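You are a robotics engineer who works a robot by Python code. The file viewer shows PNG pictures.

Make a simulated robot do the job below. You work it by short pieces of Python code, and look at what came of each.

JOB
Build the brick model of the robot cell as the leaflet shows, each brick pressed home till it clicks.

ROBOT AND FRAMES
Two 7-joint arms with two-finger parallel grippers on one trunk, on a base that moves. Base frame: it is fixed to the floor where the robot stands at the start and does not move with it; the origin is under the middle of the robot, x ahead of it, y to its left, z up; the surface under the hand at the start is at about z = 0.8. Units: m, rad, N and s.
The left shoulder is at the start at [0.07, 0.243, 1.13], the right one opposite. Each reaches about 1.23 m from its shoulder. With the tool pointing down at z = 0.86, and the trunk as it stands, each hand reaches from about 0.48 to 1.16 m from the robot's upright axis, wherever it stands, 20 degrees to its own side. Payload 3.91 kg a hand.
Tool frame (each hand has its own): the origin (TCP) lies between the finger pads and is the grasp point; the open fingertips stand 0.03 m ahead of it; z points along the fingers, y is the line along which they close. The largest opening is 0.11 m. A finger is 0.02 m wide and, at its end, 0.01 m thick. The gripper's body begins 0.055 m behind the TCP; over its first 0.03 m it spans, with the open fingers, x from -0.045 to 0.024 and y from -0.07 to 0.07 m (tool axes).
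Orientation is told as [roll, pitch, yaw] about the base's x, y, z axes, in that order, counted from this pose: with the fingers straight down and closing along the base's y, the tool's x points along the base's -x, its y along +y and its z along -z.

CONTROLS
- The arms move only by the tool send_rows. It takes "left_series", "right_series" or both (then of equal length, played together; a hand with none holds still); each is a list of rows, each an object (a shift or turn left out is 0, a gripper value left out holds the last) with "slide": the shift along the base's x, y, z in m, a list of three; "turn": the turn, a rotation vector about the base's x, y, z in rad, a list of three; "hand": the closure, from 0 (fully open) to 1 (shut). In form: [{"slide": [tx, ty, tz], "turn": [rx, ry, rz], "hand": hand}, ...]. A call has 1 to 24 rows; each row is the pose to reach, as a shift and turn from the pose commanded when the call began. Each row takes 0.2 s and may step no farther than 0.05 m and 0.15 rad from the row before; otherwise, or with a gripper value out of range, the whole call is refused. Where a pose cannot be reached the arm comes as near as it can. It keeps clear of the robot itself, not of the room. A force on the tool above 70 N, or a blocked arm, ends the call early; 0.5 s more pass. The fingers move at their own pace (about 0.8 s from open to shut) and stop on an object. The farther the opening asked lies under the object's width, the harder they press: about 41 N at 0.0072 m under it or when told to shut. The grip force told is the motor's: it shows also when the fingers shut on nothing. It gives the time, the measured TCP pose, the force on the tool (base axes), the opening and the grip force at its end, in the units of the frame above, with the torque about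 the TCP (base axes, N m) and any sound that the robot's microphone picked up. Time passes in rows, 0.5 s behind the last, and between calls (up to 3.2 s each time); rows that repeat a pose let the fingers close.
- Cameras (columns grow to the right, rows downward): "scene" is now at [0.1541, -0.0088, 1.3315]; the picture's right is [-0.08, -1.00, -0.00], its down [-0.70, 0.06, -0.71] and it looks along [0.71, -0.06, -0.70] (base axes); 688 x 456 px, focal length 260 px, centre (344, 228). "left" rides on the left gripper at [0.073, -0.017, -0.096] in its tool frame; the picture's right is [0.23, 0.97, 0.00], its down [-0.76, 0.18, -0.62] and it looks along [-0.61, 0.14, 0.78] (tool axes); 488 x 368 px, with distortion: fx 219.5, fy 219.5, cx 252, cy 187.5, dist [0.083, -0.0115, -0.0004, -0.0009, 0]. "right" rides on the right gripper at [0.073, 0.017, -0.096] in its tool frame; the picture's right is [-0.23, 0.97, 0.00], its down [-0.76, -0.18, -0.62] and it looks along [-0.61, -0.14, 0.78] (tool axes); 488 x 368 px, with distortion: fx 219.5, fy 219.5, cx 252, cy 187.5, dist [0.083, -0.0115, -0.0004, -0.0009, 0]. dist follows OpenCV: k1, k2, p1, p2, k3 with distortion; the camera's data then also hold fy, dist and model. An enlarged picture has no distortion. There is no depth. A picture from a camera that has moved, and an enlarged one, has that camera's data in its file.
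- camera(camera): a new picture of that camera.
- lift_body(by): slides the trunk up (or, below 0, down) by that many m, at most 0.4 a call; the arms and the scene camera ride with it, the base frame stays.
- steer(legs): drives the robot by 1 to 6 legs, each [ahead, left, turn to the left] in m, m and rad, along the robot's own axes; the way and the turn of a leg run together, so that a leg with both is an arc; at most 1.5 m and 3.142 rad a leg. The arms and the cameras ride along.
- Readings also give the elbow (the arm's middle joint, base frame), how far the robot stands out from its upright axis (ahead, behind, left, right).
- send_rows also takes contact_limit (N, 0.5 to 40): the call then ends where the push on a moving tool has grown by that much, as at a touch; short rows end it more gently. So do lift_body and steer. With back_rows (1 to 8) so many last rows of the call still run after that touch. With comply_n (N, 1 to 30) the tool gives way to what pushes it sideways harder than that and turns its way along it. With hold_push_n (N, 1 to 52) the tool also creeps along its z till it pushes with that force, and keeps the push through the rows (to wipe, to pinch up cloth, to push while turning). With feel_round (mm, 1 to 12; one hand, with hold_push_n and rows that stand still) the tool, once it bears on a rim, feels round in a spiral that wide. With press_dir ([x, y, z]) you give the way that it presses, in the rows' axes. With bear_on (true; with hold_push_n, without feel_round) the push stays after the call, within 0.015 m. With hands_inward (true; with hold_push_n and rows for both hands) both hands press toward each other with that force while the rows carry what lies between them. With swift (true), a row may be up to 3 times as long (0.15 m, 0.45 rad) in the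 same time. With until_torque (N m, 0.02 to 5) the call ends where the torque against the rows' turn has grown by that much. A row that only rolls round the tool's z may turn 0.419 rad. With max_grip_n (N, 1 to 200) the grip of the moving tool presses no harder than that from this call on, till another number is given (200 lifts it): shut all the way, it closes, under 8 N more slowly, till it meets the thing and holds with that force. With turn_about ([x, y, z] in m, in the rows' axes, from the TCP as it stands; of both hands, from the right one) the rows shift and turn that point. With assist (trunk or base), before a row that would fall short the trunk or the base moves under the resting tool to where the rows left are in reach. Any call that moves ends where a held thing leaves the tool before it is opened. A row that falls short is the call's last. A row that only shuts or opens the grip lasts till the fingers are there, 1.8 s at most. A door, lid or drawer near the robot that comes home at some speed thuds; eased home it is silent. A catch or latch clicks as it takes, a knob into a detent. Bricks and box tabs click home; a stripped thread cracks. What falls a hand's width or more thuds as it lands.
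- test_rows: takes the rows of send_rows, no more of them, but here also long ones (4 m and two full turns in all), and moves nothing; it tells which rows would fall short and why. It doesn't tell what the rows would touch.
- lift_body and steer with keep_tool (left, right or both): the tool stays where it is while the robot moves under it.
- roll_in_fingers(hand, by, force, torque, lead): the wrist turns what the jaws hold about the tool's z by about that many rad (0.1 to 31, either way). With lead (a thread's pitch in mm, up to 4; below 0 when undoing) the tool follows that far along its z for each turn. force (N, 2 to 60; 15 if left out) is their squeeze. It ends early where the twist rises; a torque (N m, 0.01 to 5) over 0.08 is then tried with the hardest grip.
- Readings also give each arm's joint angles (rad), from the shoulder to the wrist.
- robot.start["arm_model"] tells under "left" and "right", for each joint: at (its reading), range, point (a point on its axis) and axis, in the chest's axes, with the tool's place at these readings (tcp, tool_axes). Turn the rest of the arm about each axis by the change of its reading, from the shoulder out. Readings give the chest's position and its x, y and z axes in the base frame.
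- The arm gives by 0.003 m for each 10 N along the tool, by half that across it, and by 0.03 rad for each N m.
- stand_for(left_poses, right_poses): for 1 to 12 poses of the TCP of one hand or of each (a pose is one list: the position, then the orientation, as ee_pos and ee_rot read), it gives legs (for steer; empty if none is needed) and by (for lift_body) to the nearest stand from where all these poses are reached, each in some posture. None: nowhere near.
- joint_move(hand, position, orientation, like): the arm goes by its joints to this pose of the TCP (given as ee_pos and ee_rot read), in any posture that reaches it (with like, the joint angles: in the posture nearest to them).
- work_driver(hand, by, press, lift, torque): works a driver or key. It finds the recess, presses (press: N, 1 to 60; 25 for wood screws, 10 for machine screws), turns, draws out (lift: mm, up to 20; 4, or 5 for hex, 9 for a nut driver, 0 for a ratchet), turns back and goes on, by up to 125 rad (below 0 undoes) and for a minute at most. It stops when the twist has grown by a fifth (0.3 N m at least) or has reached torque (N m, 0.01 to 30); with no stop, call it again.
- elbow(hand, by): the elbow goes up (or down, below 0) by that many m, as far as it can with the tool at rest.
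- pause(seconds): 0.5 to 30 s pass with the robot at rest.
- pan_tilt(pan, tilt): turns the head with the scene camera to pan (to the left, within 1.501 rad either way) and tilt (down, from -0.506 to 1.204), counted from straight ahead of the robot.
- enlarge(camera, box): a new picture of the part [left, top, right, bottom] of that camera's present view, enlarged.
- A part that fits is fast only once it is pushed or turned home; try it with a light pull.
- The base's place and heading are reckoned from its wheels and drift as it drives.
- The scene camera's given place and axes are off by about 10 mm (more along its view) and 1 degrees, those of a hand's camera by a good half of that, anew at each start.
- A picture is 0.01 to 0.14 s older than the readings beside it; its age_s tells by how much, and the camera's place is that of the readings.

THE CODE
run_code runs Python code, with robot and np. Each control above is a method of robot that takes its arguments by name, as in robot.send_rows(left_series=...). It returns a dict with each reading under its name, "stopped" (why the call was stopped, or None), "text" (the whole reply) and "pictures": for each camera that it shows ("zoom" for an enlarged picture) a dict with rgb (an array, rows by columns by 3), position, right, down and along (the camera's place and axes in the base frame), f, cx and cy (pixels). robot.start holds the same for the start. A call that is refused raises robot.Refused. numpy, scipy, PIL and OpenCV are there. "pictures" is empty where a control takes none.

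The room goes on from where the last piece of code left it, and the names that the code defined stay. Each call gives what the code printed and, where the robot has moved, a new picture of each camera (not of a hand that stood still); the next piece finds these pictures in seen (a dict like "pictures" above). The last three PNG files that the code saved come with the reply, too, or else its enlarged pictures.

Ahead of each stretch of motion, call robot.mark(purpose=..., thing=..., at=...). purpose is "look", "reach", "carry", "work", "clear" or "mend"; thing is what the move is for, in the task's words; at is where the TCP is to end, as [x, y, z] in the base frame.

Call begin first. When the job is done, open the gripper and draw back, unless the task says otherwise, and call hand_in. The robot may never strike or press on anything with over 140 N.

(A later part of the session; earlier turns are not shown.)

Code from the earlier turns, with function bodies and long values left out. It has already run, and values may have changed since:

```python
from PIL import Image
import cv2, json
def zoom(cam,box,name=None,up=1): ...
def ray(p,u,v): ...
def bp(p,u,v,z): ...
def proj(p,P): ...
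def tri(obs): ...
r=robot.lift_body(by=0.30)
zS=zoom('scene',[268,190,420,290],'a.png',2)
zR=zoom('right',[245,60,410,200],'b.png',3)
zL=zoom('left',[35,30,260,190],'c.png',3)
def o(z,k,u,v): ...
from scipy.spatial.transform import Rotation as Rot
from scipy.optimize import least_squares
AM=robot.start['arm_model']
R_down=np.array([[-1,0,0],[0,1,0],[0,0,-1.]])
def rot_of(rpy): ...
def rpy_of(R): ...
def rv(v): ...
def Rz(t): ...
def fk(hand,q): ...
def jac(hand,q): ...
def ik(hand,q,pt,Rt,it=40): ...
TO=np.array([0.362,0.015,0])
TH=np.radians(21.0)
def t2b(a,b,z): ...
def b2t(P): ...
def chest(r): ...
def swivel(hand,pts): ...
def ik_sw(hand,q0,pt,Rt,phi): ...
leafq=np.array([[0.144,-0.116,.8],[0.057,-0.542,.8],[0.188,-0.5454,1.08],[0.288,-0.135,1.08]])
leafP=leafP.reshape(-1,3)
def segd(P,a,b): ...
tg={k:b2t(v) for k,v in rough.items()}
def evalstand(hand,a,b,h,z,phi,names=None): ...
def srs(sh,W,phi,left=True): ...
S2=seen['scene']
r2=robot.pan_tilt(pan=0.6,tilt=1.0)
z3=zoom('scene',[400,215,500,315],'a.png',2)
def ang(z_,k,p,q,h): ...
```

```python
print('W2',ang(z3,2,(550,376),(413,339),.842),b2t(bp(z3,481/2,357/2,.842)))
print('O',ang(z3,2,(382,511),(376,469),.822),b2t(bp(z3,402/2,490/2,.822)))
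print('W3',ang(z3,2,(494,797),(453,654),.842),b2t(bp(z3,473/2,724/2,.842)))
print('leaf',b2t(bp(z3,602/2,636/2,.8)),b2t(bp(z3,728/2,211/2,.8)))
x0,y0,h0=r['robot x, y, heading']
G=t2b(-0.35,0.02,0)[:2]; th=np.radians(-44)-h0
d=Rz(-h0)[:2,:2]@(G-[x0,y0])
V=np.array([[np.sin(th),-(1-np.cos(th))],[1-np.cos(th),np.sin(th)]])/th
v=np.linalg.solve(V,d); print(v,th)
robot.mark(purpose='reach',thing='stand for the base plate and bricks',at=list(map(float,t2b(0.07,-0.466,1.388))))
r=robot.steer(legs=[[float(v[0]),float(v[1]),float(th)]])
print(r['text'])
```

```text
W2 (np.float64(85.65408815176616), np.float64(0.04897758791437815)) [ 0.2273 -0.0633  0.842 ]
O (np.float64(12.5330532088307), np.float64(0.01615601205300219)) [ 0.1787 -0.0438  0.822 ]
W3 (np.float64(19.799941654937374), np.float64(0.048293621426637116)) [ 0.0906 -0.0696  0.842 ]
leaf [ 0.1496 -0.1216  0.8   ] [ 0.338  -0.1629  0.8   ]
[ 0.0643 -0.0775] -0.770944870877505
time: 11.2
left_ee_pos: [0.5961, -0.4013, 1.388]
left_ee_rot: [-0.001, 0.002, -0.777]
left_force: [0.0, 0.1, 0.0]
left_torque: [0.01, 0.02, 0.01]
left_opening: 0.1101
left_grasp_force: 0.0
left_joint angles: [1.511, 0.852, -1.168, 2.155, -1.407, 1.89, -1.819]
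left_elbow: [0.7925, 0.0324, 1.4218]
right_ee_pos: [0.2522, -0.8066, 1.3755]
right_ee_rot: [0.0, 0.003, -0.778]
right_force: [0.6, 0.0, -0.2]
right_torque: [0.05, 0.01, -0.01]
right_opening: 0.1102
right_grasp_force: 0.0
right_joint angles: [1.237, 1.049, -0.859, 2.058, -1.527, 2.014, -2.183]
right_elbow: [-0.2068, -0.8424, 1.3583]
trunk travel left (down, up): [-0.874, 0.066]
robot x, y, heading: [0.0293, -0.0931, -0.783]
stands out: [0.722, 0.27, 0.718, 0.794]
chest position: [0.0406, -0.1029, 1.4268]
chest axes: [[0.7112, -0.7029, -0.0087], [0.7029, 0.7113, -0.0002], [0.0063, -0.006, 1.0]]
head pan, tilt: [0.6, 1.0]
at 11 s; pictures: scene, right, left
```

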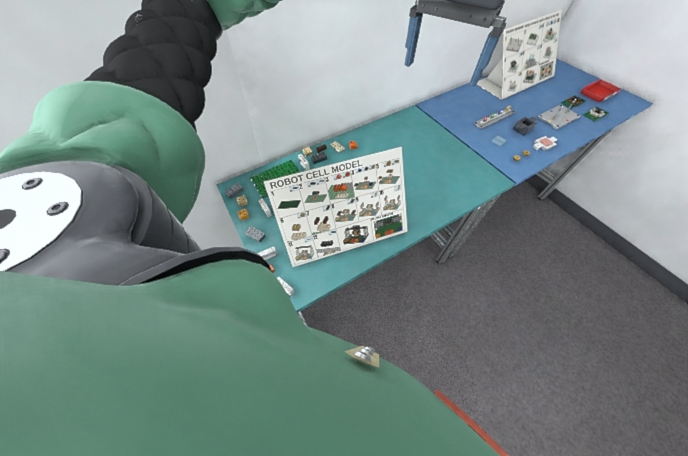

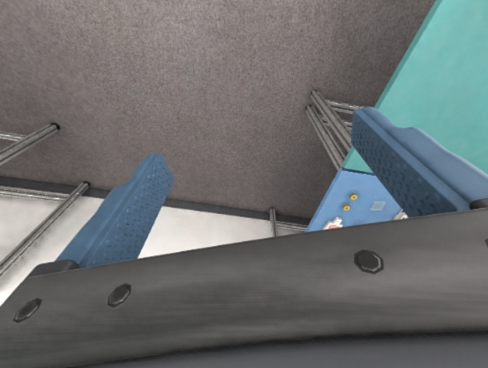

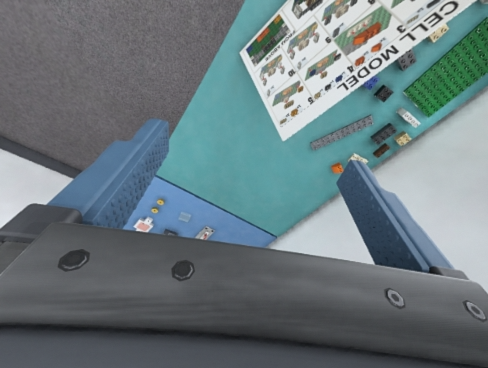

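```python
from scipy.spatial.transform import Slerp
def Rtool(psi_deg,tilt_deg=0):
    # psi: look direction of the camera in the table frame; tilt>0: wrist leans back to the camera's side
    return Rz(TH+np.radians(psi_deg))@rv([0,-np.radians(tilt_deg),0])@R_down
def pose(r): return np.array(r['left_ee_pos']),rot_of(r['left_ee_rot'])
def box(lo,hi,n=4):
    g=np.stack(np.meshgrid(*[np.linspace(l,h,n) for l,h in zip(lo,hi)]),-1).reshape(-1,3);return g
def tool_pts(op):
    w=max(.057,op/2+.016)
    return np.vstack([box([-.045,-w,-.085],[.024,w,-.055],6),box([-.04,-.057,-.115],[.028,.057,-.085],6),box([.05,-.04,-.135],[.095,.005,-.08]),
        box([-.01,op/2,-.055],[.01,op/2+.014,.03]),box([-.01,-op/2-.014,-.055],[.01,-op/2,.03])])
from scipy.spatial import cKDTree
uu,vv=np.meshgrid(np.linspace(0,1,90),np.linspace(0,1,60))
def mkleaf():
    global leafP,leafT
    leafP=(((1-uu)*(1-vv))[...,None]*leafq[0]+(uu*(1-vv))[...,None]*leafq[1]+(uu*vv)[...,None]*leafq[2]+((1-uu)*vv)[...,None]*leafq[3]).reshape(-1,3)
    leafT=cKDTree(leafP)
mkleaf(); WALL=0.648
def b2tm(P): return (np.atleast_2d(P)-TO)@Rz(TH)
def clear(q,p,R,op,rr):
    cp,cR=chest(rr); pf,Rf,pts,_=fk('left',q)
    pts=cp+pts@cR.T; off=p-(cp+cR@pf); pts[5:]+=off
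    T=b2tm(pts); G=b2tm(p+tool_pts(op)@R.T)
    d=T[3]-T[5]; d/=np.linalg.norm(d)
    fore=min(segd(leafP,T[3],T[5]+d*.10)-.072,segd(leafP,T[5]+d*.10,T[5])-.056,segd(leafP,T[1],T[3])-.08)
    gl=leafT.query(G)[0].min()
    wall=min(WALL-G[:,0].max(),WALL-T[5][0]-.052,WALL-(T[5]+d*.10)[0]-.072,WALL-T[3][0]-.09)
    return fore,gl,wall
def path(p0,R0,wps,step=0.035,astep=0.11,rad=0.03):
    # wps: list of (p,R); corners rounded, eased ends
    P=[np.array(p0)]+[np.array(w[0],float) for w in wps];Rs=[R0]+[w[1] for w in wps]
    dp=[];dR=[]
    for i in range(len(P)-1):
        ang_=Rot.from_matrix(Rs[i+1]@Rs[i].T).as_rotvec()
        n=max(2,int(max(np.linalg.norm(P[i+1]-P[i]),np.linalg.norm(ang_)*step/astep)/0.001))
        for t in np.arange(n)/n: dp.append(P[i]+t*(P[i+1]-P[i]));dR.append(rv(ang_*t)@Rs[i])
    dp.append(P[-1]);dR.append(Rs[-1]);dp=np.array(dp)
    dv=Rot.from_matrix(np.array(dR)@R0.T).as_rotvec()
    X=np.hstack([dp,dv]);N=len(X);w=int(rad/0.001);C=np.vstack([np.zeros(6),np.cumsum(X,0)])
    Y=np.array([(C[i+k+1]-C[i-k])/(2*k+1) for i in range(N) for k in [min(w,i,N-1-i)]])
    s=np.r_[0,np.cumsum(np.maximum(np.linalg.norm(np.diff(Y[:,:3],axis=0),axis=1)/step,np.linalg.norm(np.diff(Y[:,3:],axis=0),axis=1)/astep))]
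    n=max(2,int(np.ceil(s[-1]))+1)
    wv=np.ones(n)
    if n>=3: wv[0]=0.6;wv[-1]=0.45
    tt=np.cumsum(wv)/wv.sum()*s[-1]
    Z=np.stack([np.interp(tt,s,Y[:,k]) for k in range(6)],1)
    return [(z[:3],rv(z[3:])@R0) for z in Z]
def simulate(rr,poses,op=0.08,q=None,verbose=False):
    cp,cR=chest(rr); q0=np.array(rr['left_joint angles']); pf,Rf,_,_=fk('left',q0); p0,R0=pose(rr)
    off=p0-(cp+cR@pf); dR=(cR@Rf).T@R0
    q=q0 if q is None else q; lo,hi=np.array(AM['left']['range']).T; out=[]
    for p,R in poses:
        q,e=ik('left',q,cR.T@(p-off-cp),cR.T@R@dR.T)
        out.append([*clear(q,p,R,op,rr),np.minimum(q-lo,hi-q).min(),np.degrees(swivel('left',fk('left',q)[2])),e])
        if verbose: print(b2t(p),np.round(out[-1],3))
    out=np.array(out)
    return q,dict(arm=out[:,0].min().round(3),grip=out[:,1].min().round(3),wall=out[:,2].min().round(3),jl=out[:,3].min().round(2),sw=out[-1,4].round(0),err=out[:,5].max().round(4))
p0,R0=pose(r)
pp=path(p0,R0,[(t2b(.42,-.31,1.15),Rtool(0))])
q,o_=simulate(r,pp,verbose=True);print(q,o_)
cur=pp[-1]
plan=[('K3',-4,0,.826),('pl',(.568,-.213),1),('P4',10,0,.831),('pl',(.488,-.213),91),('O',12,0,.826),('pl',(.488,-.197),1),('SL',69,0,.826),('pl',(.488,-.229),91),('U',13,0,.826),('pl',(.488,-.293),1),('B1',98,0,.826),('pl',(.56,-.19),91),('T4',91,0,.826),('pl',(.56,-.13),1),('W3',20,0,.84),('pl',(.56,-.3),1),('K1',81,0,.826)]
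for it in plan:
    if it[0]=='pl': P=t2b(*it[1],.84);R=Rtool(it[2])
    else: P=t2b(*tg[it[0]][:2],it[3]+.01);R=Rtool(it[1],it[2])
    w=[(cur[0]+[0,0,.07],cur[1]),(P+[0,0,.07],R),(P,R)]
    pp=path(*cur,w);q,o_=simulate(r,pp,q=q);cur=pp[-1];print(it,{k:float(v) for k,v in o_.items()})
```

```text
[ 0.0855 -0.4651  1.3771] [  0.261   0.276   0.139   0.128 -12.927   0.   ]
[ 0.1124 -0.4526  1.3588] [  0.261   0.254   0.129   0.148 -12.442   0.   ]
[ 0.1392 -0.4402  1.3406] [  0.264   0.233   0.122   0.171 -11.8     0.   ]
[ 0.1661 -0.4277  1.3223] [  0.269   0.213   0.117   0.197 -10.993   0.   ]
[ 0.193  -0.4152  1.3041] [  0.277   0.194   0.114   0.225 -10.021   0.   ]
[ 0.2198 -0.4028  1.2859] [ 0.277  0.176  0.113  0.257 -8.89   0.   ]
[ 0.2467 -0.3903  1.2676] [ 0.274  0.158  0.113  0.291 -7.613  0.   ]
[ 0.2736 -0.3779  1.2494] [ 0.269  0.141  0.115  0.327 -6.208  0.   ]
[ 0.3004 -0.3654  1.2312] [ 0.264  0.131  0.118  0.365 -4.697  0.   ]
[ 0.3273 -0.353   1.2129] [ 0.258  0.128  0.121  0.395 -3.105  0.   ]
[ 0.3542 -0.3405  1.1947] [ 0.252  0.132  0.124  0.424 -1.455  0.   ]
[ 0.381  -0.3281  1.1764] [0.245 0.137 0.128 0.458 0.23  0.   ]
[ 0.4079 -0.3156  1.1582] [0.239 0.147 0.131 0.496 1.931 0.   ]
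[ 0.42 -0.31  1.15] [0.237 0.153 0.132 0.515 2.697 0.   ]
[ 1.1615  1.4796 -1.3018  1.9987 -1.6699  1.4625 -1.4759] {'arm': np.float64(0.237), 'grip': np.float64(0.128), 'wall': np.float64(0.113), 'jl': np.float64(0.13), 'sw': np.float64(3.0), 'err': np.float64(0.0)}
('K3', -4, 0, 0.826) {'arm': 0.127, 'grip': 0.159, 'wall': 0.055, 'jl': 0.46, 'sw': 9.0, 'err': 0.0}
('pl', (0.568, -0.213), 1) {'arm': 0.135, 'grip': 0.203, 'wall': 0.029, 'jl': 0.83, 'sw': 24.0, 'err': 0.0}
('P4', 10, 0, 0.831) {'arm': 0.104, 'grip': 0.205, 'wall': 0.028, 'jl': 0.76, 'sw': 3.0, 'err': 0.0}
('pl', (0.488, -0.213), 91) {'arm': 0.115, 'grip': 0.167, 'wall': 0.028, 'jl': 0.76, 'sw': 23.0, 'err': 0.0}
('O', 12, 0, 0.826) {'arm': -0.023, 'grip': 0.001, 'wall': 0.101, 'jl': 0.1, 'sw': 42.0, 'err': 0.0}
('pl', (0.488, -0.197), 1) {'arm': -0.016, 'grip': 0.001, 'wall': 0.102, 'jl': 0.1, 'sw': 25.0, 'err': 0.0}
('SL', 69, 0, 0.826) {'arm': 0.063, 'grip': 0.127, 'wall': 0.047, 'jl': 0.69, 'sw': -5.0, 'err': 0.0}
('pl', (0.488, -0.229), 91) {'arm': 0.074, 'grip': 0.169, 'wall': 0.047, 'jl': 0.69, 'sw': 21.0, 'err': 0.0}
('U', 13, 0, 0.826) {'arm': 0.043, 'grip': 0.066, 'wall': 0.101, 'jl': 0.67, 'sw': 10.0, 'err': 0.0}
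('pl', (0.488, -0.293), 1) {'arm': 0.047, 'grip': 0.067, 'wall': 0.101, 'jl': 0.69, 'sw': 16.0, 'err': 0.0}
('B1', 98, 0, 0.826) {'arm': 0.026, 'grip': 0.051, 'wall': 0.101, 'jl': 0.47, 'sw': 29.0, 'err': 0.0}
('pl', (0.56, -0.19), 91) {'arm': 0.027, 'grip': 0.052, 'wall': 0.031, 'jl': 0.47, 'sw': 24.0, 'err': 0.0}
('T4', 91, 0, 0.826) {'arm': 0.031, 'grip': 0.076, 'wall': 0.031, 'jl': 0.55, 'sw': 24.0, 'err': 0.0}
('pl', (0.56, -0.13), 1) {'arm': 0.034, 'grip': 0.073, 'wall': 0.037, 'jl': 0.53, 'sw': 30.0, 'err': 0.0}
('W3', 20, 0, 0.84) {'arm': -0.008, 'grip': 0.001, 'wall': 0.037, 'jl': -0.01, 'sw': 30.0, 'err': 0.0}
('pl', (0.56, -0.3), 1) {'arm': -0.027, 'grip': 0.001, 'wall': 0.037, 'jl': -0.01, 'sw': 16.0, 'err': 0.0}
('K1', 81, 0, 0.826) {'arm': 0.04, 'grip': 0.096, 'wall': 0.037, 'jl': 0.62, 'sw': 17.0, 'err': 0.0}
at 11 s; pictures: none, as the robot has not moved
```

```python
CMD=list(pose(r)); LOG=[]
def rows_from(poses,hand=None):
    p0,R0=CMD; rows=[]
    for i,(p,R) in enumerate(poses):
        row={'slide':[float(x) for x in p-p0],'turn':[float(x) for x in Rot.from_matrix(R@R0.T).as_rotvec()]}
        h=hand[i] if isinstance(hand,(list,tuple,np.ndarray)) else hand
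        if h is not None: row['hand']=float(np.clip(h,0,1))
        rows.append(row)
    return rows
def clo(op): return 1-op/0.11
def show(r):
    p,R=pose(r); Rt=Rz(-TH)@R@R_down.T
    print('t',r['time'],'stop',r['stopped'],'tab',b2t(p),'rpy',np.degrees(Rot.from_matrix(Rt).as_euler('xyz')).round(2),'err mm',((p-CMD[0])*1e3).round(1),np.degrees(Rot.from_matrix(R@CMD[1].T).as_rotvec()).round(2),
      '\n  F',r['left_force'],'T',r['left_torque'],'op',r['left_opening'],'gf',r['left_grasp_force'],'sw',np.degrees(swivel('left',fk('left',r['left_joint angles'])[2])).round(0),'chest z',r['chest position'][2],'clear',np.round(clear(r['left_joint angles'],p,R,r['left_opening'],r),3))
    std=('time','left_ee','left_force','left_torque','left_opening','left_grasp','left_joint','left_elbow','right_','trunk travel','robot x','stands out','chest','head pan')
    for l in r['text'].split('\n'):
        if not l.startswith(std): print('  >',l)
def send(poses,hand=None,quiet=False,**kw):
    global r
    for s in range(0,len(poses),24):
        ps=poses[s:s+24]; h=hand[s:s+24] if isinstance(hand,(list,tuple,np.ndarray)) else hand
        r=robot.send_rows(left_series=rows_from(ps,h),**kw); LOG.append(r)
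        CMD[0],CMD[1]=ps[-1][0].copy(),ps[-1][1].copy()
        if r['stopped']: break
    if not quiet or r['stopped']: show(r)
    return r
def mark(purpose,thing,p): robot.mark(purpose=purpose,thing=thing,at=[round(float(x),4) for x in p])
def go(wps,hand=None,step=0.04,astep=0.12,rad=0.03,dry=False,minclear=0.008,op=None,**kw):
    pp=path(CMD[0],CMD[1],wps,step=step,astep=astep,rad=rad)
    q,o_=simulate(r,pp,op=op or r['left_opening']); print('sim',len(pp),{k:float(v) for k,v in o_.items()})
    if dry: return pp
    assert min(o_['arm'],o_['grip'],o_['wall'])>=minclear,'too close'
    if callable(hand): hand=[hand(i,len(pp),p) for i,(p,R) in enumerate(pp)]
    return send(pp,hand,**kw)
zL2=zoom('left',[290,0,488,185],None)
mark('reach','black 2x4 brick',t2b(.542,-.422,.836))
go([(t2b(.40,-.30,1.13),Rtool(0))])
print(r['left_joint angles'])
```

```text
sim 13 {'arm': 0.214, 'grip': 0.107, 'wall': 0.113, 'jl': 0.13, 'sw': 4.0, 'err': 0.0}
t 14.3 stop None tab [ 0.3997 -0.2987  1.1299] rpy [ 0.29 -0.17 -0.09] err mm [-0.7  1.1 -0.1] [ 0.33 -0.06 -0.09] 
  F [-0.1, -0.1, 0.0] T [0.03, -0.03, 0.04] op 0.1101 gf 0.1 sw 5.0 chest z 1.4306 clear [0.215 0.123 0.133]
  > left joints allow a turn about the tool's z of: [1.571, -4.363]
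[1.234, 1.487, -1.428, 2.035, -1.689, 1.412, -1.442]
at 14 s; pictures: scene, left, 027_zoom.png
```

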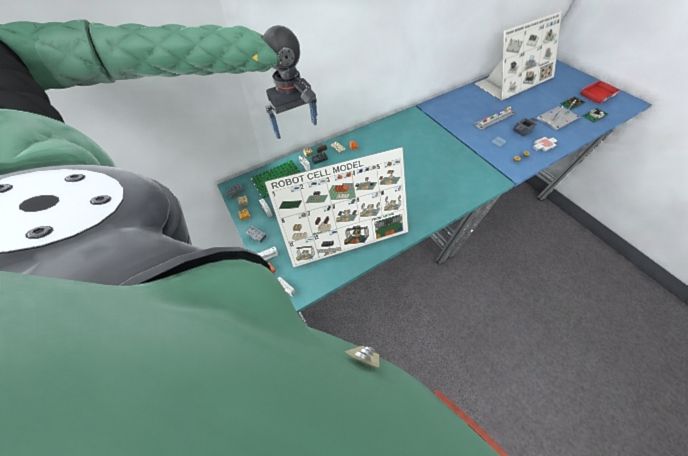

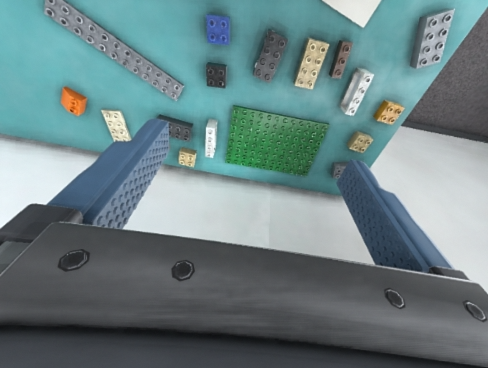

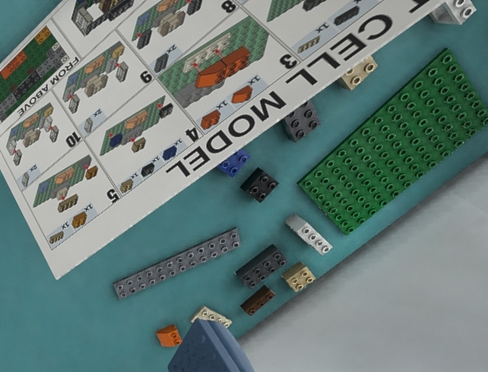

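```python
VIEWS={}
def snap(name,boxes):
    v={'r':r,'tcp':pose(r),'z':[zoom('left',b) for b in boxes]}
    VIEWS[name]=v; return v
def save(z_,name,up=2):
    im=Image.fromarray(z_['rgb'] if isinstance(z_,dict) else z_); im.resize((int(im.width*up),int(im.height*up)),Image.LANCZOS).save(name)
v=snap('v1',[[215,95,340,189],[140,95,235,167],[190,5,310,95],[280,25,410,123],[35,0,190,117],[45,75,145,150],[330,90,410,185],[385,0,488,78]])
save(v['z'][0],'a.png',3);save(v['z'][1],'b.png',2);save(v['z'][3],'c.png',2)
print({k:x for k,x in v['z'][0].items() if k!='rgb'})
```

```text
{'position': array([ 0.782 , -0.1618,  1.225 ]), 'right': array([-0.559 ,  0.8292,  0.0033]), 'down': array([0.6479, 0.4343, 0.6259]), 'along': array([ 0.5175,  0.352 , -0.7799]), 'f': 864.6, 'cx': 145.3, 'cy': 362.7, 'age_s': 0.098}
at 14 s; pictures: a.png, b.png, c.png
```

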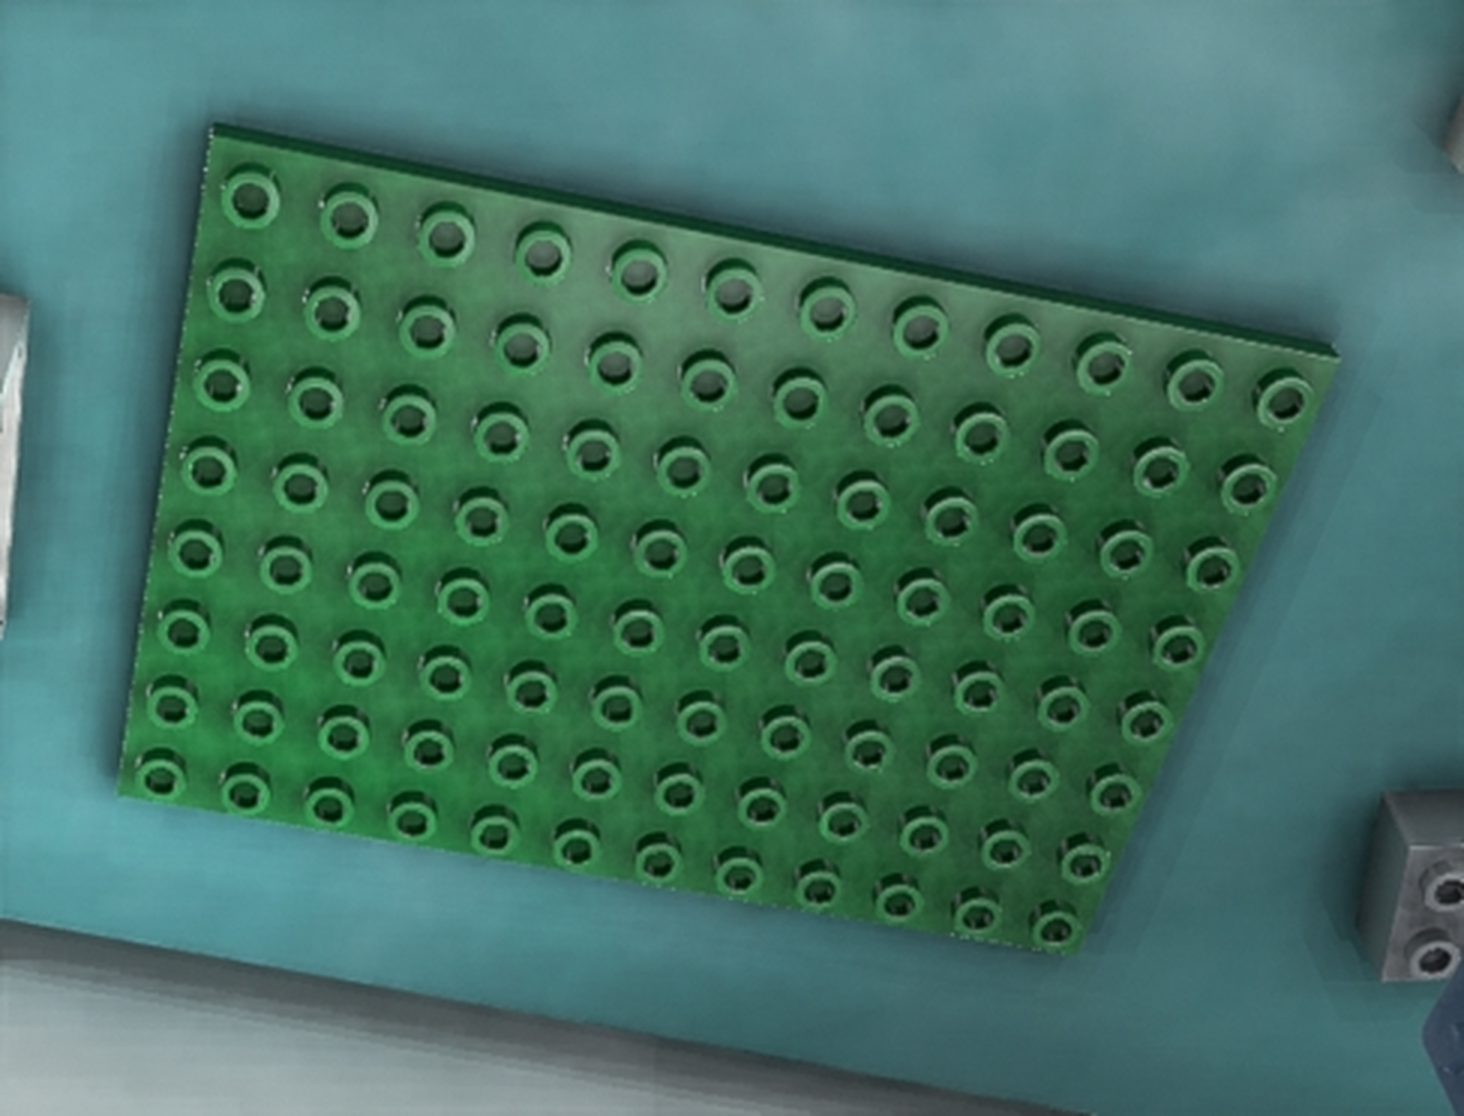

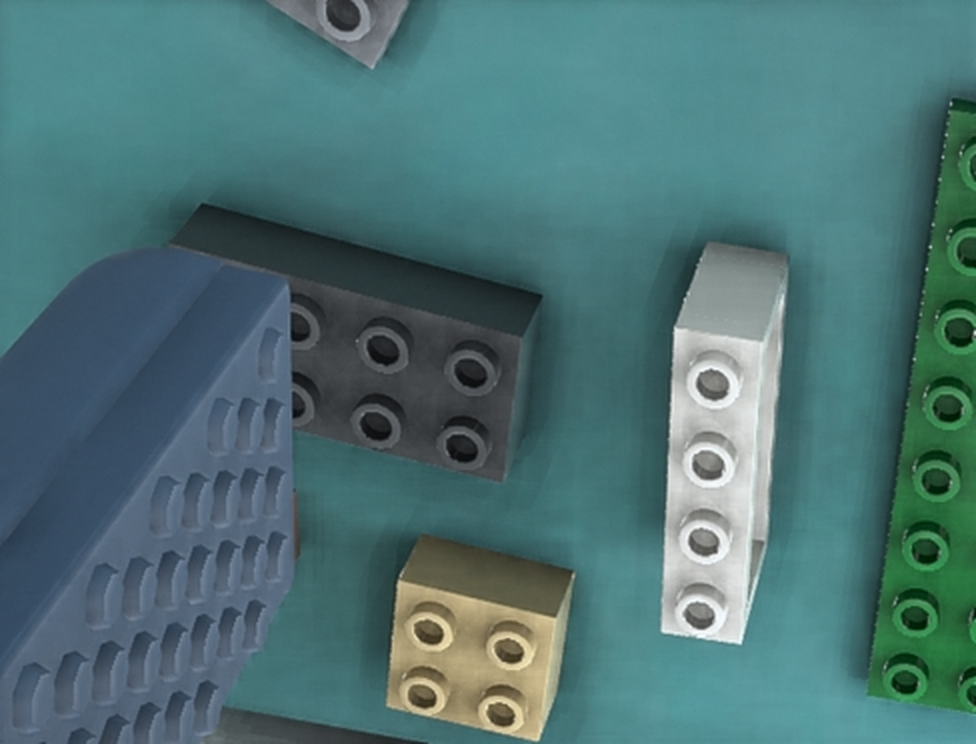

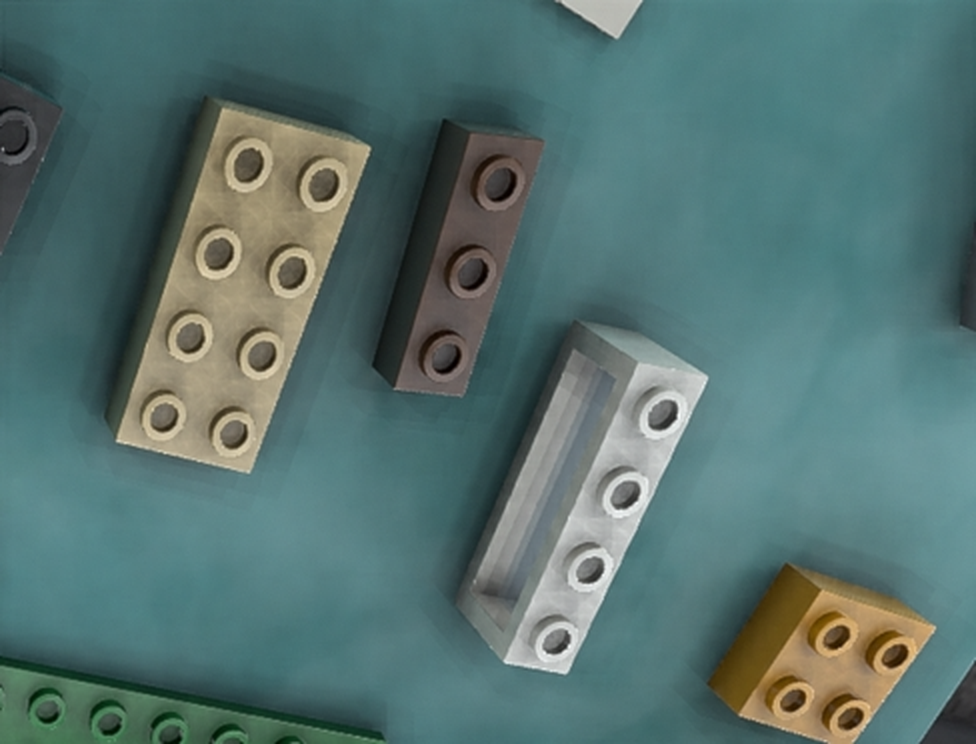

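```python
from scipy import ndimage as ndi
PIT=0.016; HB=0.0192; HP=0.0064; HS=0.0034
CAMX=np.zeros(6)   # correction of the left camera in its own frame: shift, rotvec
def cam(z_,X=None):
    X=CAMX if X is None else X
    A=np.stack([z_['right'],z_['down'],z_['along']],1); U,_,Vt=np.linalg.svd(A); A=U@Vt
    return np.array(z_['position'])+A@X[:3],A@rv(X[3:6])
def cproj(z_,P,X=None):
    c,A=cam(z_,X); Q=(np.atleast_2d(P)-c)@A
    return Q[:,:2]/Q[:,2:]*z_['f']+[z_['cx'],z_['cy']]
def cbp(z_,u,v,h,X=None):
    c,A=cam(z_,X); d=A@[(u-z_['cx'])/z_['f'],(v-z_['cy'])/z_['f'],1]; return c+d*(h-c[2])/d[2]
RES=0.0001
def patch(z_,P,Rm,half,res=RES,color=False):
    n=int(half/res); g=np.arange(-n,n+1)*res; xx,yy=np.meshgrid(g,g)
    W=P+xx.reshape(-1,1)*Rm[:,0]+yy.reshape(-1,1)*Rm[:,1]
    uv=(cproj(z_,W)-0.5).astype(np.float32).reshape(2*n+1,2*n+1,2)
    if color: return cv2.remap(z_['rgb'],uv[...,0],uv[...,1],cv2.INTER_CUBIC,borderMode=cv2.BORDER_REPLICATE)
    if 'lg' not in z_: z_['lg']=np.log(z_['rgb'].astype(np.float32).mean(2)+12)
    return cv2.remap(z_['lg'],uv[...,0],uv[...,1],cv2.INTER_CUBIC,borderMode=cv2.BORDER_REPLICATE)
RI,RO=0.0031,0.00475
def mkker():
    global KX,KY
    n=55;g=np.arange(-n,n+1)*RES;xx,yy=np.meshgrid(g,g);rr=np.hypot(xx,yy)+1e-9
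    w=np.exp(-.5*((rr-RI)/.00012)**2)/RI-np.exp(-.5*((rr-RO)/.00012)**2)/RO; w/=np.abs(w).sum()
    KX=(w*xx/rr).astype(np.float32);KY=(w*yy/rr).astype(np.float32)
mkker()
def ringmap(z_,P,Rm,search):
    I=cv2.GaussianBlur(patch(z_,P,Rm,0.0055+search+1e-6),(0,0),1.2)
    gy,gx=np.gradient(I); m=np.hypot(gx,gy)+0.012
    return cv2.matchTemplate((gx/m).astype(np.float32),KX,cv2.TM_CCORR)+cv2.matchTemplate((gy/m).astype(np.float32),KY,cv2.TM_CCORR)
def inside(z_,P,m=0.005):
    H,W=z_['rgb'].shape[:2]; uv=cproj(z_,P+np.array([[m,0,0],[-m,0,0],[0,m,0],[0,-m,0]]))
    return uv.min()>0 and uv[:,0].max()<W and uv[:,1].max()<H
def peak(M):
    i,j=np.unravel_index(M.argmax(),M.shape); n=M.shape[0]//2
    if min(i,j)==0 or max(i,j)==M.shape[0]-1: return None
    di=.5*(M[i-1,j]-M[i+1,j])/(M[i-1,j]-2*M[i,j]+M[i+1,j]); dj=.5*(M[i,j-1]-M[i,j+1])/(M[i,j-1]-2*M[i,j]+M[i,j+1])
    return (j+dj-n)*RES,(i+di-n)*RES,M[i,j]
def detect(zs,P,Rm,search=0.002,thr=0.18):
    c=[z_ for z_ in zs if inside(z_,P)]
    if not c: return None
    z_=max(c,key=lambda z:z['f']); k=peak(ringmap(z_,P,Rm,search))
    if k is None or k[2]<thr: return None
    return z_,cproj(z_,P+k[0]*Rm[:,0]+k[1]*Rm[:,1])[0],k[2]
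def grid(nx,ny): return np.array([[(i-(nx-1)/2)*PIT,(j-(ny-1)/2)*PIT,0] for i in range(nx) for j in range(ny)])
def fit(zs,M,p,R,dof='xyzr',searches=(0.003,0.0015),thr=0.18,verbose=True):
    # M: stud-top centres in the object's frame; p,R: its pose
    idx={'xyr':[0,1,5],'xyzr':[0,1,2,5],'all':[0,1,2,3,4,5],'xy':[0,1],'xyz':[0,1,2]}[dof]
    p=np.array(p,float)
    for s in searches:
        obs=[(m,)+d for m in M for d in [detect(zs,p+R@m,R,s,thr)] if d]
        if len(obs)*2<len(idx): print('too few',len(obs)); return p,R,obs
        def upd(x):
            X=np.zeros(6);X[idx]=x; return p+X[:3],rv(X[3:])@R
        def f(x):
            pp,RR=upd(x); return np.concatenate([(cproj(z_,pp+RR@m)[0]-uv)/z_['f']*np.linalg.norm(pp-z_['position'])*1e3 for m,z_,uv,sc in obs])
        sol=least_squares(f,np.zeros(len(idx)),loss='cauchy',f_scale=0.15 if s<0.002 else 0.5,x_scale=[1e-3 if i<3 else 1e-2 for i in idx])
        p,R=upd(sol.x)
    e=np.hypot(*sol.fun.reshape(-1,2).T); good=[o_ for o_,x in zip(obs,e) if x<0.35]
    if verbose: print(f'  n {len(good)}/{len(obs)}/{len(M)} med {np.median(e):.3f} sc {np.mean([o_[3] for o_ in obs]):.2f} tab',b2t(p)*1e3,'rpy',np.degrees(Rot.from_matrix(Rz(-TH)@R).as_euler('xyz')).round(2))
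    return p,R,good
# plate frame: x = towards the back (rows j), y = to the left (against columns i); origin at the stud tops' middle
def pl(i,j,h=0): return np.array([(j-3.5)*PIT,-(i-5.5)*PIT,h])
MPL=np.array([pl(i,j) for i in range(12) for j in range(8)])
z0=v['z'][0]
C=np.array([cbp(z0,u/3,w/3,.81) for u,w in[(1285,403),(250,200),(1054,928),(160,778)]]);print(b2tm(C))
d=(C[2]+C[3]-C[0]-C[1]); Rp=Rz(np.arctan2(d[1],d[0]))
pP,RP,ob=fit([z0],MPL,C.mean(0),Rp,'xyzr',(0.004,0.002,0.0015))
pP6,RP6,ob=fit([z0],MPL,pP,RP,'all',(0.0015,))
avg=np.mean([patch(z0,pP6+RP6@m,RP6,0.008) for m in MPL[np.abs(MPL[:,0]+.04)<.02]],0)
save(((avg-avg.min())/(np.ptp(avg))*255).astype(np.uint8),'a.png',4)
print(np.round(np.gradient(avg[80])*100)[20:141])
```

```text
[[ 0.4759 -0.1326  0.81  ]
 [ 0.4811 -0.3097  0.81  ]
 [ 0.5869 -0.1305  0.81  ]
 [ 0.5919 -0.3064  0.81  ]]
  n 52/96/96 med 0.299 sc 0.73 tab [ 533.5518 -219.9515  811.7706] rpy [0.   0.   1.67]
  n 96/96/96 med 0.064 sc 0.73 tab [ 533.5138 -219.9853  811.8251] rpy [0.1  1.16 1.74]
[ -7.  -7.  -6.  -5.  -4.  -3.  -1.   2.   5.   8.  12.  15.  16.  16.  14.  12.   9.   6.   2.  -0.  -2.  -2.  -1.  -1.  -1.  -1.  -2.  -4.  -5.  -7.  -8.
  -8.  -8.  -7.  -5.  -3.  -2.  -0.   1.   1.   2.   2.   2.   1.   1.   1.   0.   0.  -0.  -0.  -0.  -0.  -1.  -1.  -1.  -1.  -1.  -1.  -1.  -1.  -1.  -0.
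  -0.  -0.  -0.   0.   0.  -1.  -2.  -4.  -6.  -7.  -9. -10. -11. -12. -12. -11.  -9.  -7.  -4.  -1.   3.   7.  11.  14.  17.  19.  19.  18.  16.  14.  10.
   6.   3.   1.  -0.  -1.  -1.  -2.  -2.  -2.  -2.  -2.  -2.  -2.  -3.  -2.  -2.  -2.  -1.  -1.  -0.   0.   0.   0.   0.  -0.  -0.  -0.  -1.]
at 14 s; pictures: a.png
```

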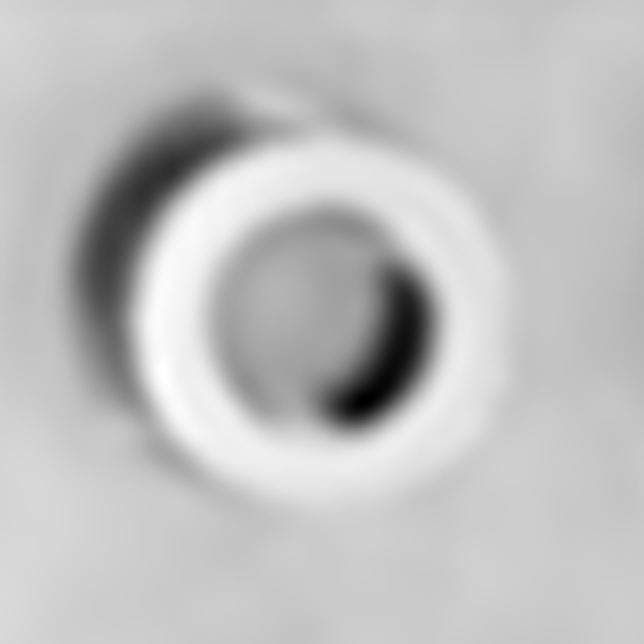

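```python
RI=0.00295;mkker()
def platefit_clicks(z_,k,pts):
    # pts: {(i,j):(u,v)}
    C=np.array([cbp(z_,u/k,w/k,.81) for u,w in pts.values()]);M=np.array([pl(*ij) for ij in pts])
    a=(M-M.mean(0))[:,:2];b=(C-C.mean(0))[:,:2];t=np.arctan2((a[:,0]*b[:,1]-a[:,1]*b[:,0]).sum(),(a*b).sum())
    return C.mean(0)-Rz(t)@M.mean(0),Rz(t)
CAL=[]   # (obs list) of the base plate
CAL.append(fit([z0],MPL,pP6,RP6,'all',(0.0015,))[2])
p_,R_=platefit_clicks(zL2,1,{(11,0):(313,184),(11,7):(347,223),(0,0):(446,59)})
p_,R_,ob=fit([zL2],MPL,p_,R_,'all',(0.005,0.003,0.0015)); CAL.append(ob)
def calib(CAL,extra=None,verbose=True,sp=0.0003,sr=0.0012):
    global CAMX
    n=len(CAL)
    pre=[]
    for ob in CAL:
        g={}
        for m,z_,uv,sc in ob: g.setdefault(id(z_),[z_,[],[]]);g[id(z_)][1].append(m);g[id(z_)][2].append(uv)
        pre.append([(a,np.array(b),np.array(c)) for a,b,c in g.values()])
    def f(x):
        X=x[:6];p=x[6:9];R=Rz(x[9]);res=[X[:3]/.006,X[3:]/.012]
        for k,gs in enumerate(pre):
            e=x[10+6*k:16+6*k];res+=[e[:3]/sp,e[3:]/sr]
            for z_,M,UV in gs:
                c=np.array(z_['position']);W=(p+M@R.T-c-e[:3])@rv(e[3:])+c
                res.append(((cproj(z_,W,X)-UV)/z_['f']*np.linalg.norm(p-c)/.00015).ravel())
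        if extra: res.append(extra(X))
        return np.concatenate(res)
    s=least_squares(f,np.r_[CAMX,pP,np.arctan2(RP[1,0],RP[0,0]),np.zeros(6*n)],x_scale=1e-3)
    cov=np.linalg.inv(s.jac.T@s.jac); CAMX=s.x[:6].copy()
    if verbose:
        print('cam mm',CAMX[:3]*1e3,'deg',np.degrees(CAMX[3:]),'sd',np.sqrt(np.diag(cov))[:9]*1e3)
        print('plate',b2t(s.x[6:9])*1e3,np.degrees(s.x[9]-TH))
        E=s.x[10:].reshape(-1,6);print(np.c_[E[:,:3]*1e3,np.degrees(E[:,3:])].round(2))
    return s.x[6:9],Rz(s.x[9])
pP,RP=calib(CAL)
for z_ in v['z']: pass
tiles=v['z']
ov=[]
za=zoom('left',[120,105,200,180]);zb=zoom('left',[320,145,400,220])
for z_,sg in((za,-1),(zb,1)):
    im=cv2.resize(z_['rgb'],None,fx=2,fy=2,interpolation=cv2.INTER_CUBIC);p,R=pose(r)
    C=np.array([p+R@[x,sg*y,zz] for x,y,zz in[(-.01,.055,0),(-.01,.055,.03),(.01,.055,.03),(.01,.055,0),(.01,.055,.03),(.01,.065,.03)]])
    cv2.polylines(im,[(cproj(z_,C)*2).astype(np.int32)],False,(255,255,0),1)
    cv2.polylines(im,[(cproj(z_,C,np.zeros(6))*2).astype(np.int32)],False,(255,0,0),1);ov.append(im)
save(np.hstack(ov),'a.png',1)
```

```text
n 96/96/96 med 0.058 sc 0.76 tab [ 533.4915 -220.0145  811.9128] rpy [0.18 1.15 1.76]
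  n 87/95/96 med 0.160 sc 0.70 tab [ 541.189  -204.4483  815.6131] rpy [0.92 0.08 1.83]
cam mm [-1.6141  6.8061 -2.4381] deg [-0.8863 -0.6323  0.1139] sd [1.9497 4.223  4.9123 0.9698 6.5255 8.0019 0.8898 4.6512 5.9839]
plate [ 545.8117 -223.809   820.8043] 1.3142667878624257
[[-0.01  0.02 -0.5   0.04 -0.07  0.03]
 [-0.   -0.02  0.52  0.04  0.06 -0.04]]
at 14 s; pictures: a.png
```

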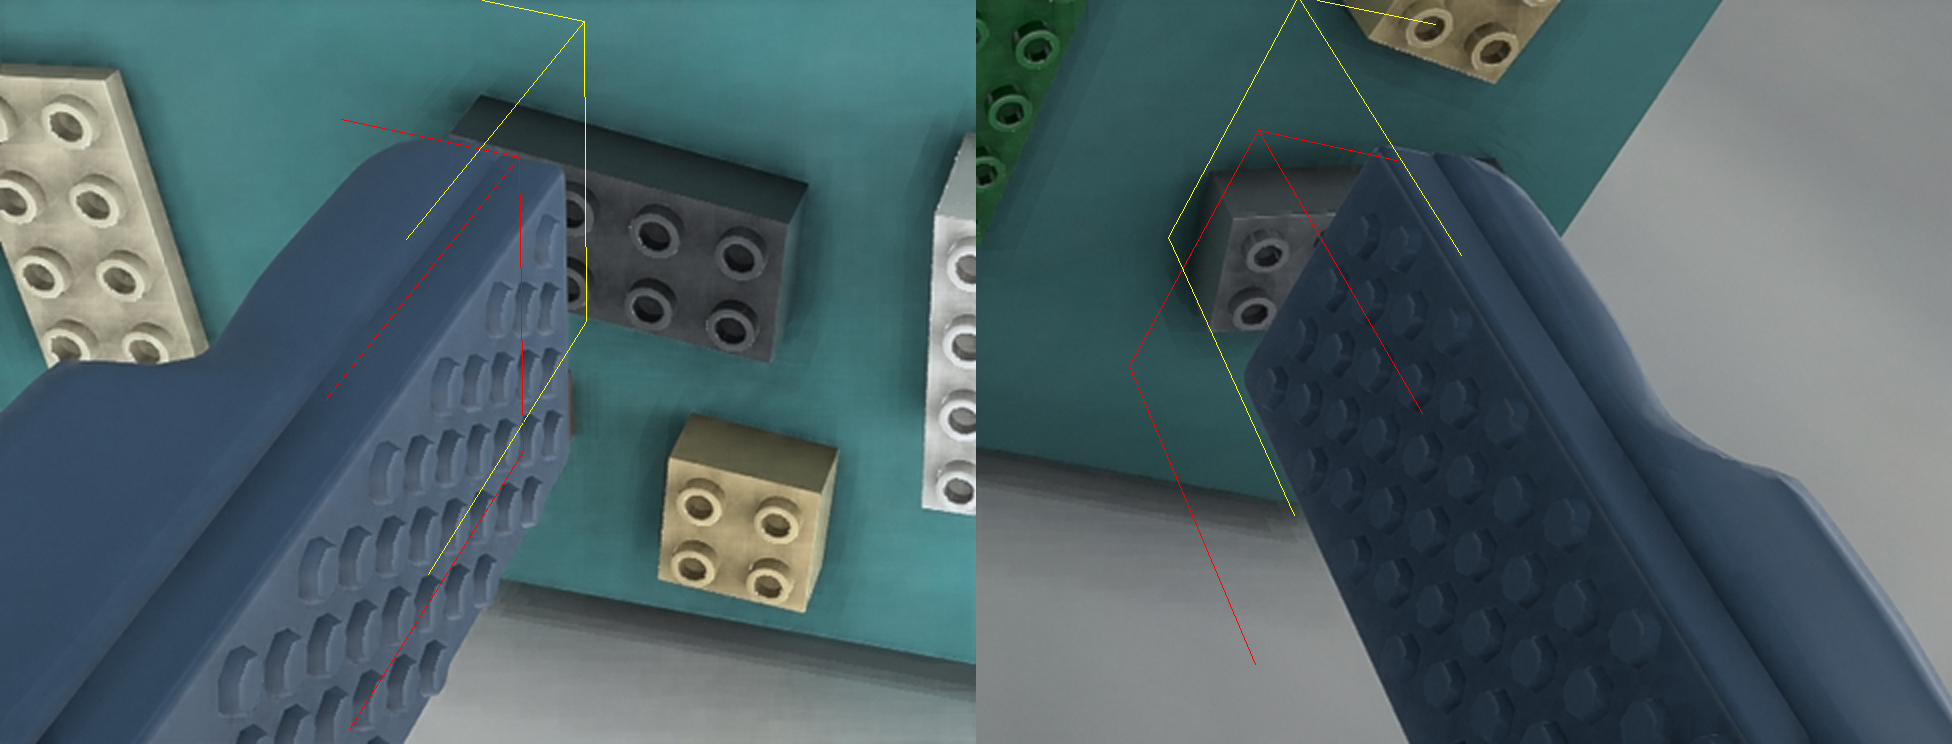

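```python
pF,RF=pose(r)
# camera mount as reported, in the tool frame
A_=np.stack([za['right'],za['down'],za['along']],1)
print('mount',RF.T@(za['position']-pF),'\n',RF.T@A_)
FING=[(za,(.01,-.055,.03),(565/2,176/2)),(za,(-.01,-.055,.03),(568/2,462/2)),(zb,(.01,.055,.03),(402/2,149/2)),(zb,(-.01,.055,.03),(268/2,380/2))]
def fing(X,s=0.0004): return np.concatenate([(cproj(z_,pF+RF@np.array(m),X)[0]-uv)/z_['f']*0.15/s for z_,m,uv in FING])
pP,RP=calib(CAL,fing,sp=0.0006,sr=0.003)
print(fing(CAMX)*0.4)
```

```text
mount [ 0.0707 -0.0165 -0.0954] 
 [[ 0.2262 -0.7621 -0.6067]
 [ 0.9741  0.1775  0.1402]
 [ 0.0009 -0.6227  0.7824]]
cam mm [-2.8818 -3.9224  5.7383] deg [-0.8634 -0.9243  0.3895] sd [0.3765 0.3455 0.4424 2.09   2.2533 2.1543 0.7909 0.8225 0.6392]
plate [ 544.1256 -226.8551  807.7743] 0.8261410517403995
[[-0.16  0.35 -0.89  0.16 -0.11 -0.05]
 [ 0.13 -0.38  0.95  0.05  0.03 -0.13]]
[-0.1125 -0.3995  0.1619  0.7912  0.2152 -0.6872 -0.3476  0.2031]
at 14 s; pictures: none, as the robot has not moved
```

```python
rr=robot.camera(camera='left'); print(rr['text']); print(rr.keys())
c=rr['pictures']['left']; print(c['position'],za['position'],r['left_ee_pos'],r['left_ee_rot'],r['pictures']['left']['position'] if r['pictures'] else None, CMD[0])
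rr2=robot.enlarge(camera='left',box=[0,0,100,100]); print(rr2.keys())
```

```text
taken
dict_keys(['stopped', 'text', 'taken', 'pictures'])
[ 0.782  -0.1618  1.225 ] [ 0.782  -0.1618  1.225 ] [0.8422, -0.1206, 1.1299] [0.005, -0.003, 0.365] None [ 0.8429 -0.1217  1.13  ]
dict_keys(['stopped', 'text', '3.97 times; it has an f, cx and cy of its own', 'pictures'])
at 14 s; pictures: 041_zoom.png
```

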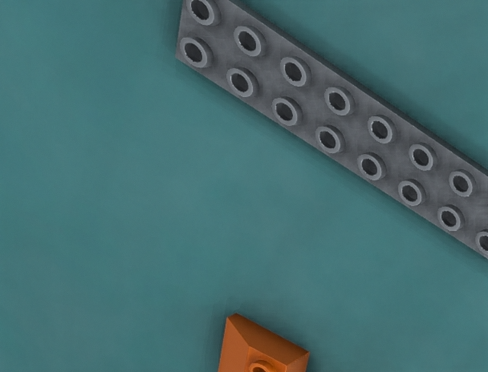

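```python
def mount(rr,c):
    p,R=pose(rr); A=np.stack([c['right'],c['down'],c['along']],1); return R.T@(c['position']-p),R.T@A
print(mount(robot.start,robot.start['pictures']['left']))
rp=robot.pause(seconds=0.5); c=robot.camera(camera='left')['pictures']['left']
print(mount(rp,c)); print(rp['left_ee_pos'],rp['left_ee_rot'],c['position'],c['along'],za['along'])
r=rp; show(r)
```

```text
(array([ 0.0728, -0.0171, -0.0965]), array([[ 0.2271, -0.7603, -0.6085],
       [ 0.9739,  0.1785,  0.1404],
       [ 0.0018, -0.6245,  0.7811]]))
(array([ 0.0716, -0.0148, -0.0965]), array([[ 0.2289, -0.7611, -0.6069],
       [ 0.9735,  0.1785,  0.1432],
       [-0.0008, -0.6236,  0.7818]]))
[0.8439, -0.1212, 1.1298] [0.005, -0.001, 0.365] [ 0.7824 -0.1611  1.2262] [ 0.5151  0.3543 -0.7805] [ 0.5175  0.352  -0.7799]
t 14.8 stop None tab [ 0.4011 -0.2999  1.1298] rpy [ 0.29 -0.06 -0.09] err mm [ 1.   0.5 -0.2] [ 0.29  0.05 -0.09] 
  F [-0.4, -0.3, 0.9] T [-0.01, -0.01, 0.02] op 0.1101 gf 0.1 sw 5.0 chest z 1.4306 clear [0.216 0.125 0.133]
  > left_mean force: [0.09, -0.17, 0.11]
at 15 s; pictures: scene
```

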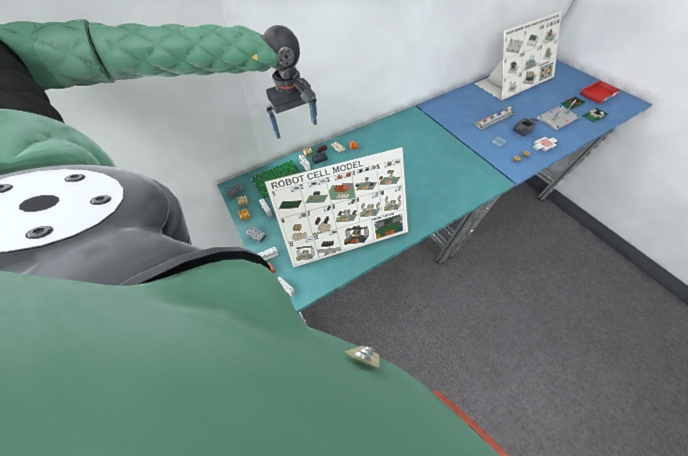

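```python
M0p=np.array([0.073,-0.017,-0.096]); U,_,Vt=np.linalg.svd(np.array([[0.2274,-0.7612,-0.6074],[0.9738,0.1782,0.1413],[0.0005,-0.6236,0.7818]])); M0R=U@Vt
def cam(z_,X=None):
    X=CAMX if X is None else X
    p,R=z_['T']; A=R@M0R
    return p+R@M0p+A@X[:3],A@rv(X[3:6])
def lz(box):
    z_=zoom('left',[int(round(x)) for x in box]); z_['T']=(CMD[0].copy(),CMD[1].copy()); return z_
for z_ in v['z']+[za,zb]: z_['T']=(CMD[0].copy(),CMD[1].copy())
A=np.stack([zL2['right'],zL2['down'],zL2['along']],1);U,_,Vt=np.linalg.svd(A);A=U@Vt; R_=A@M0R.T; zL2['T']=(zL2['position']-R_@M0p,R_)
pF,RF=CMD[0].copy(),CMD[1].copy()
pP,RP=calib(CAL,fing,sp=0.001,sr=0.004); print(fing(CAMX)*0.4)
z1=lz([215,95,340,189])
for z_ in (z0,z1): fit([z_],MPL,pP,RP,'all',(0.004,0.0015))
```

```text
cam mm [-3.4858 -2.789   7.6701] deg [-0.9313 -0.7834  0.3699] sd [0.4815 0.4206 0.4502 2.7148 2.9347 2.486  1.1265 1.1457 0.8664]
plate [ 544.2793 -227.541   807.5151] 1.0013725646311697
[[-0.34  0.55 -1.42  0.32 -0.14 -0.14]
 [ 0.25 -0.63  1.58  0.    0.15 -0.05]]
[-0.0401 -0.4656  0.1708  0.7318  0.202  -0.5579 -0.4141  0.2673]
  n 96/96/96 med 0.057 sc 0.76 tab [ 542.4025 -229.4974  807.7069] rpy [-0.26  0.28  1.13]
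  n 96/96/96 med 0.060 sc 0.76 tab [ 542.9064 -229.5368  807.68  ] rpy [-0.29  0.13  1.08]
at 15 s; pictures: 045_zoom.png
```

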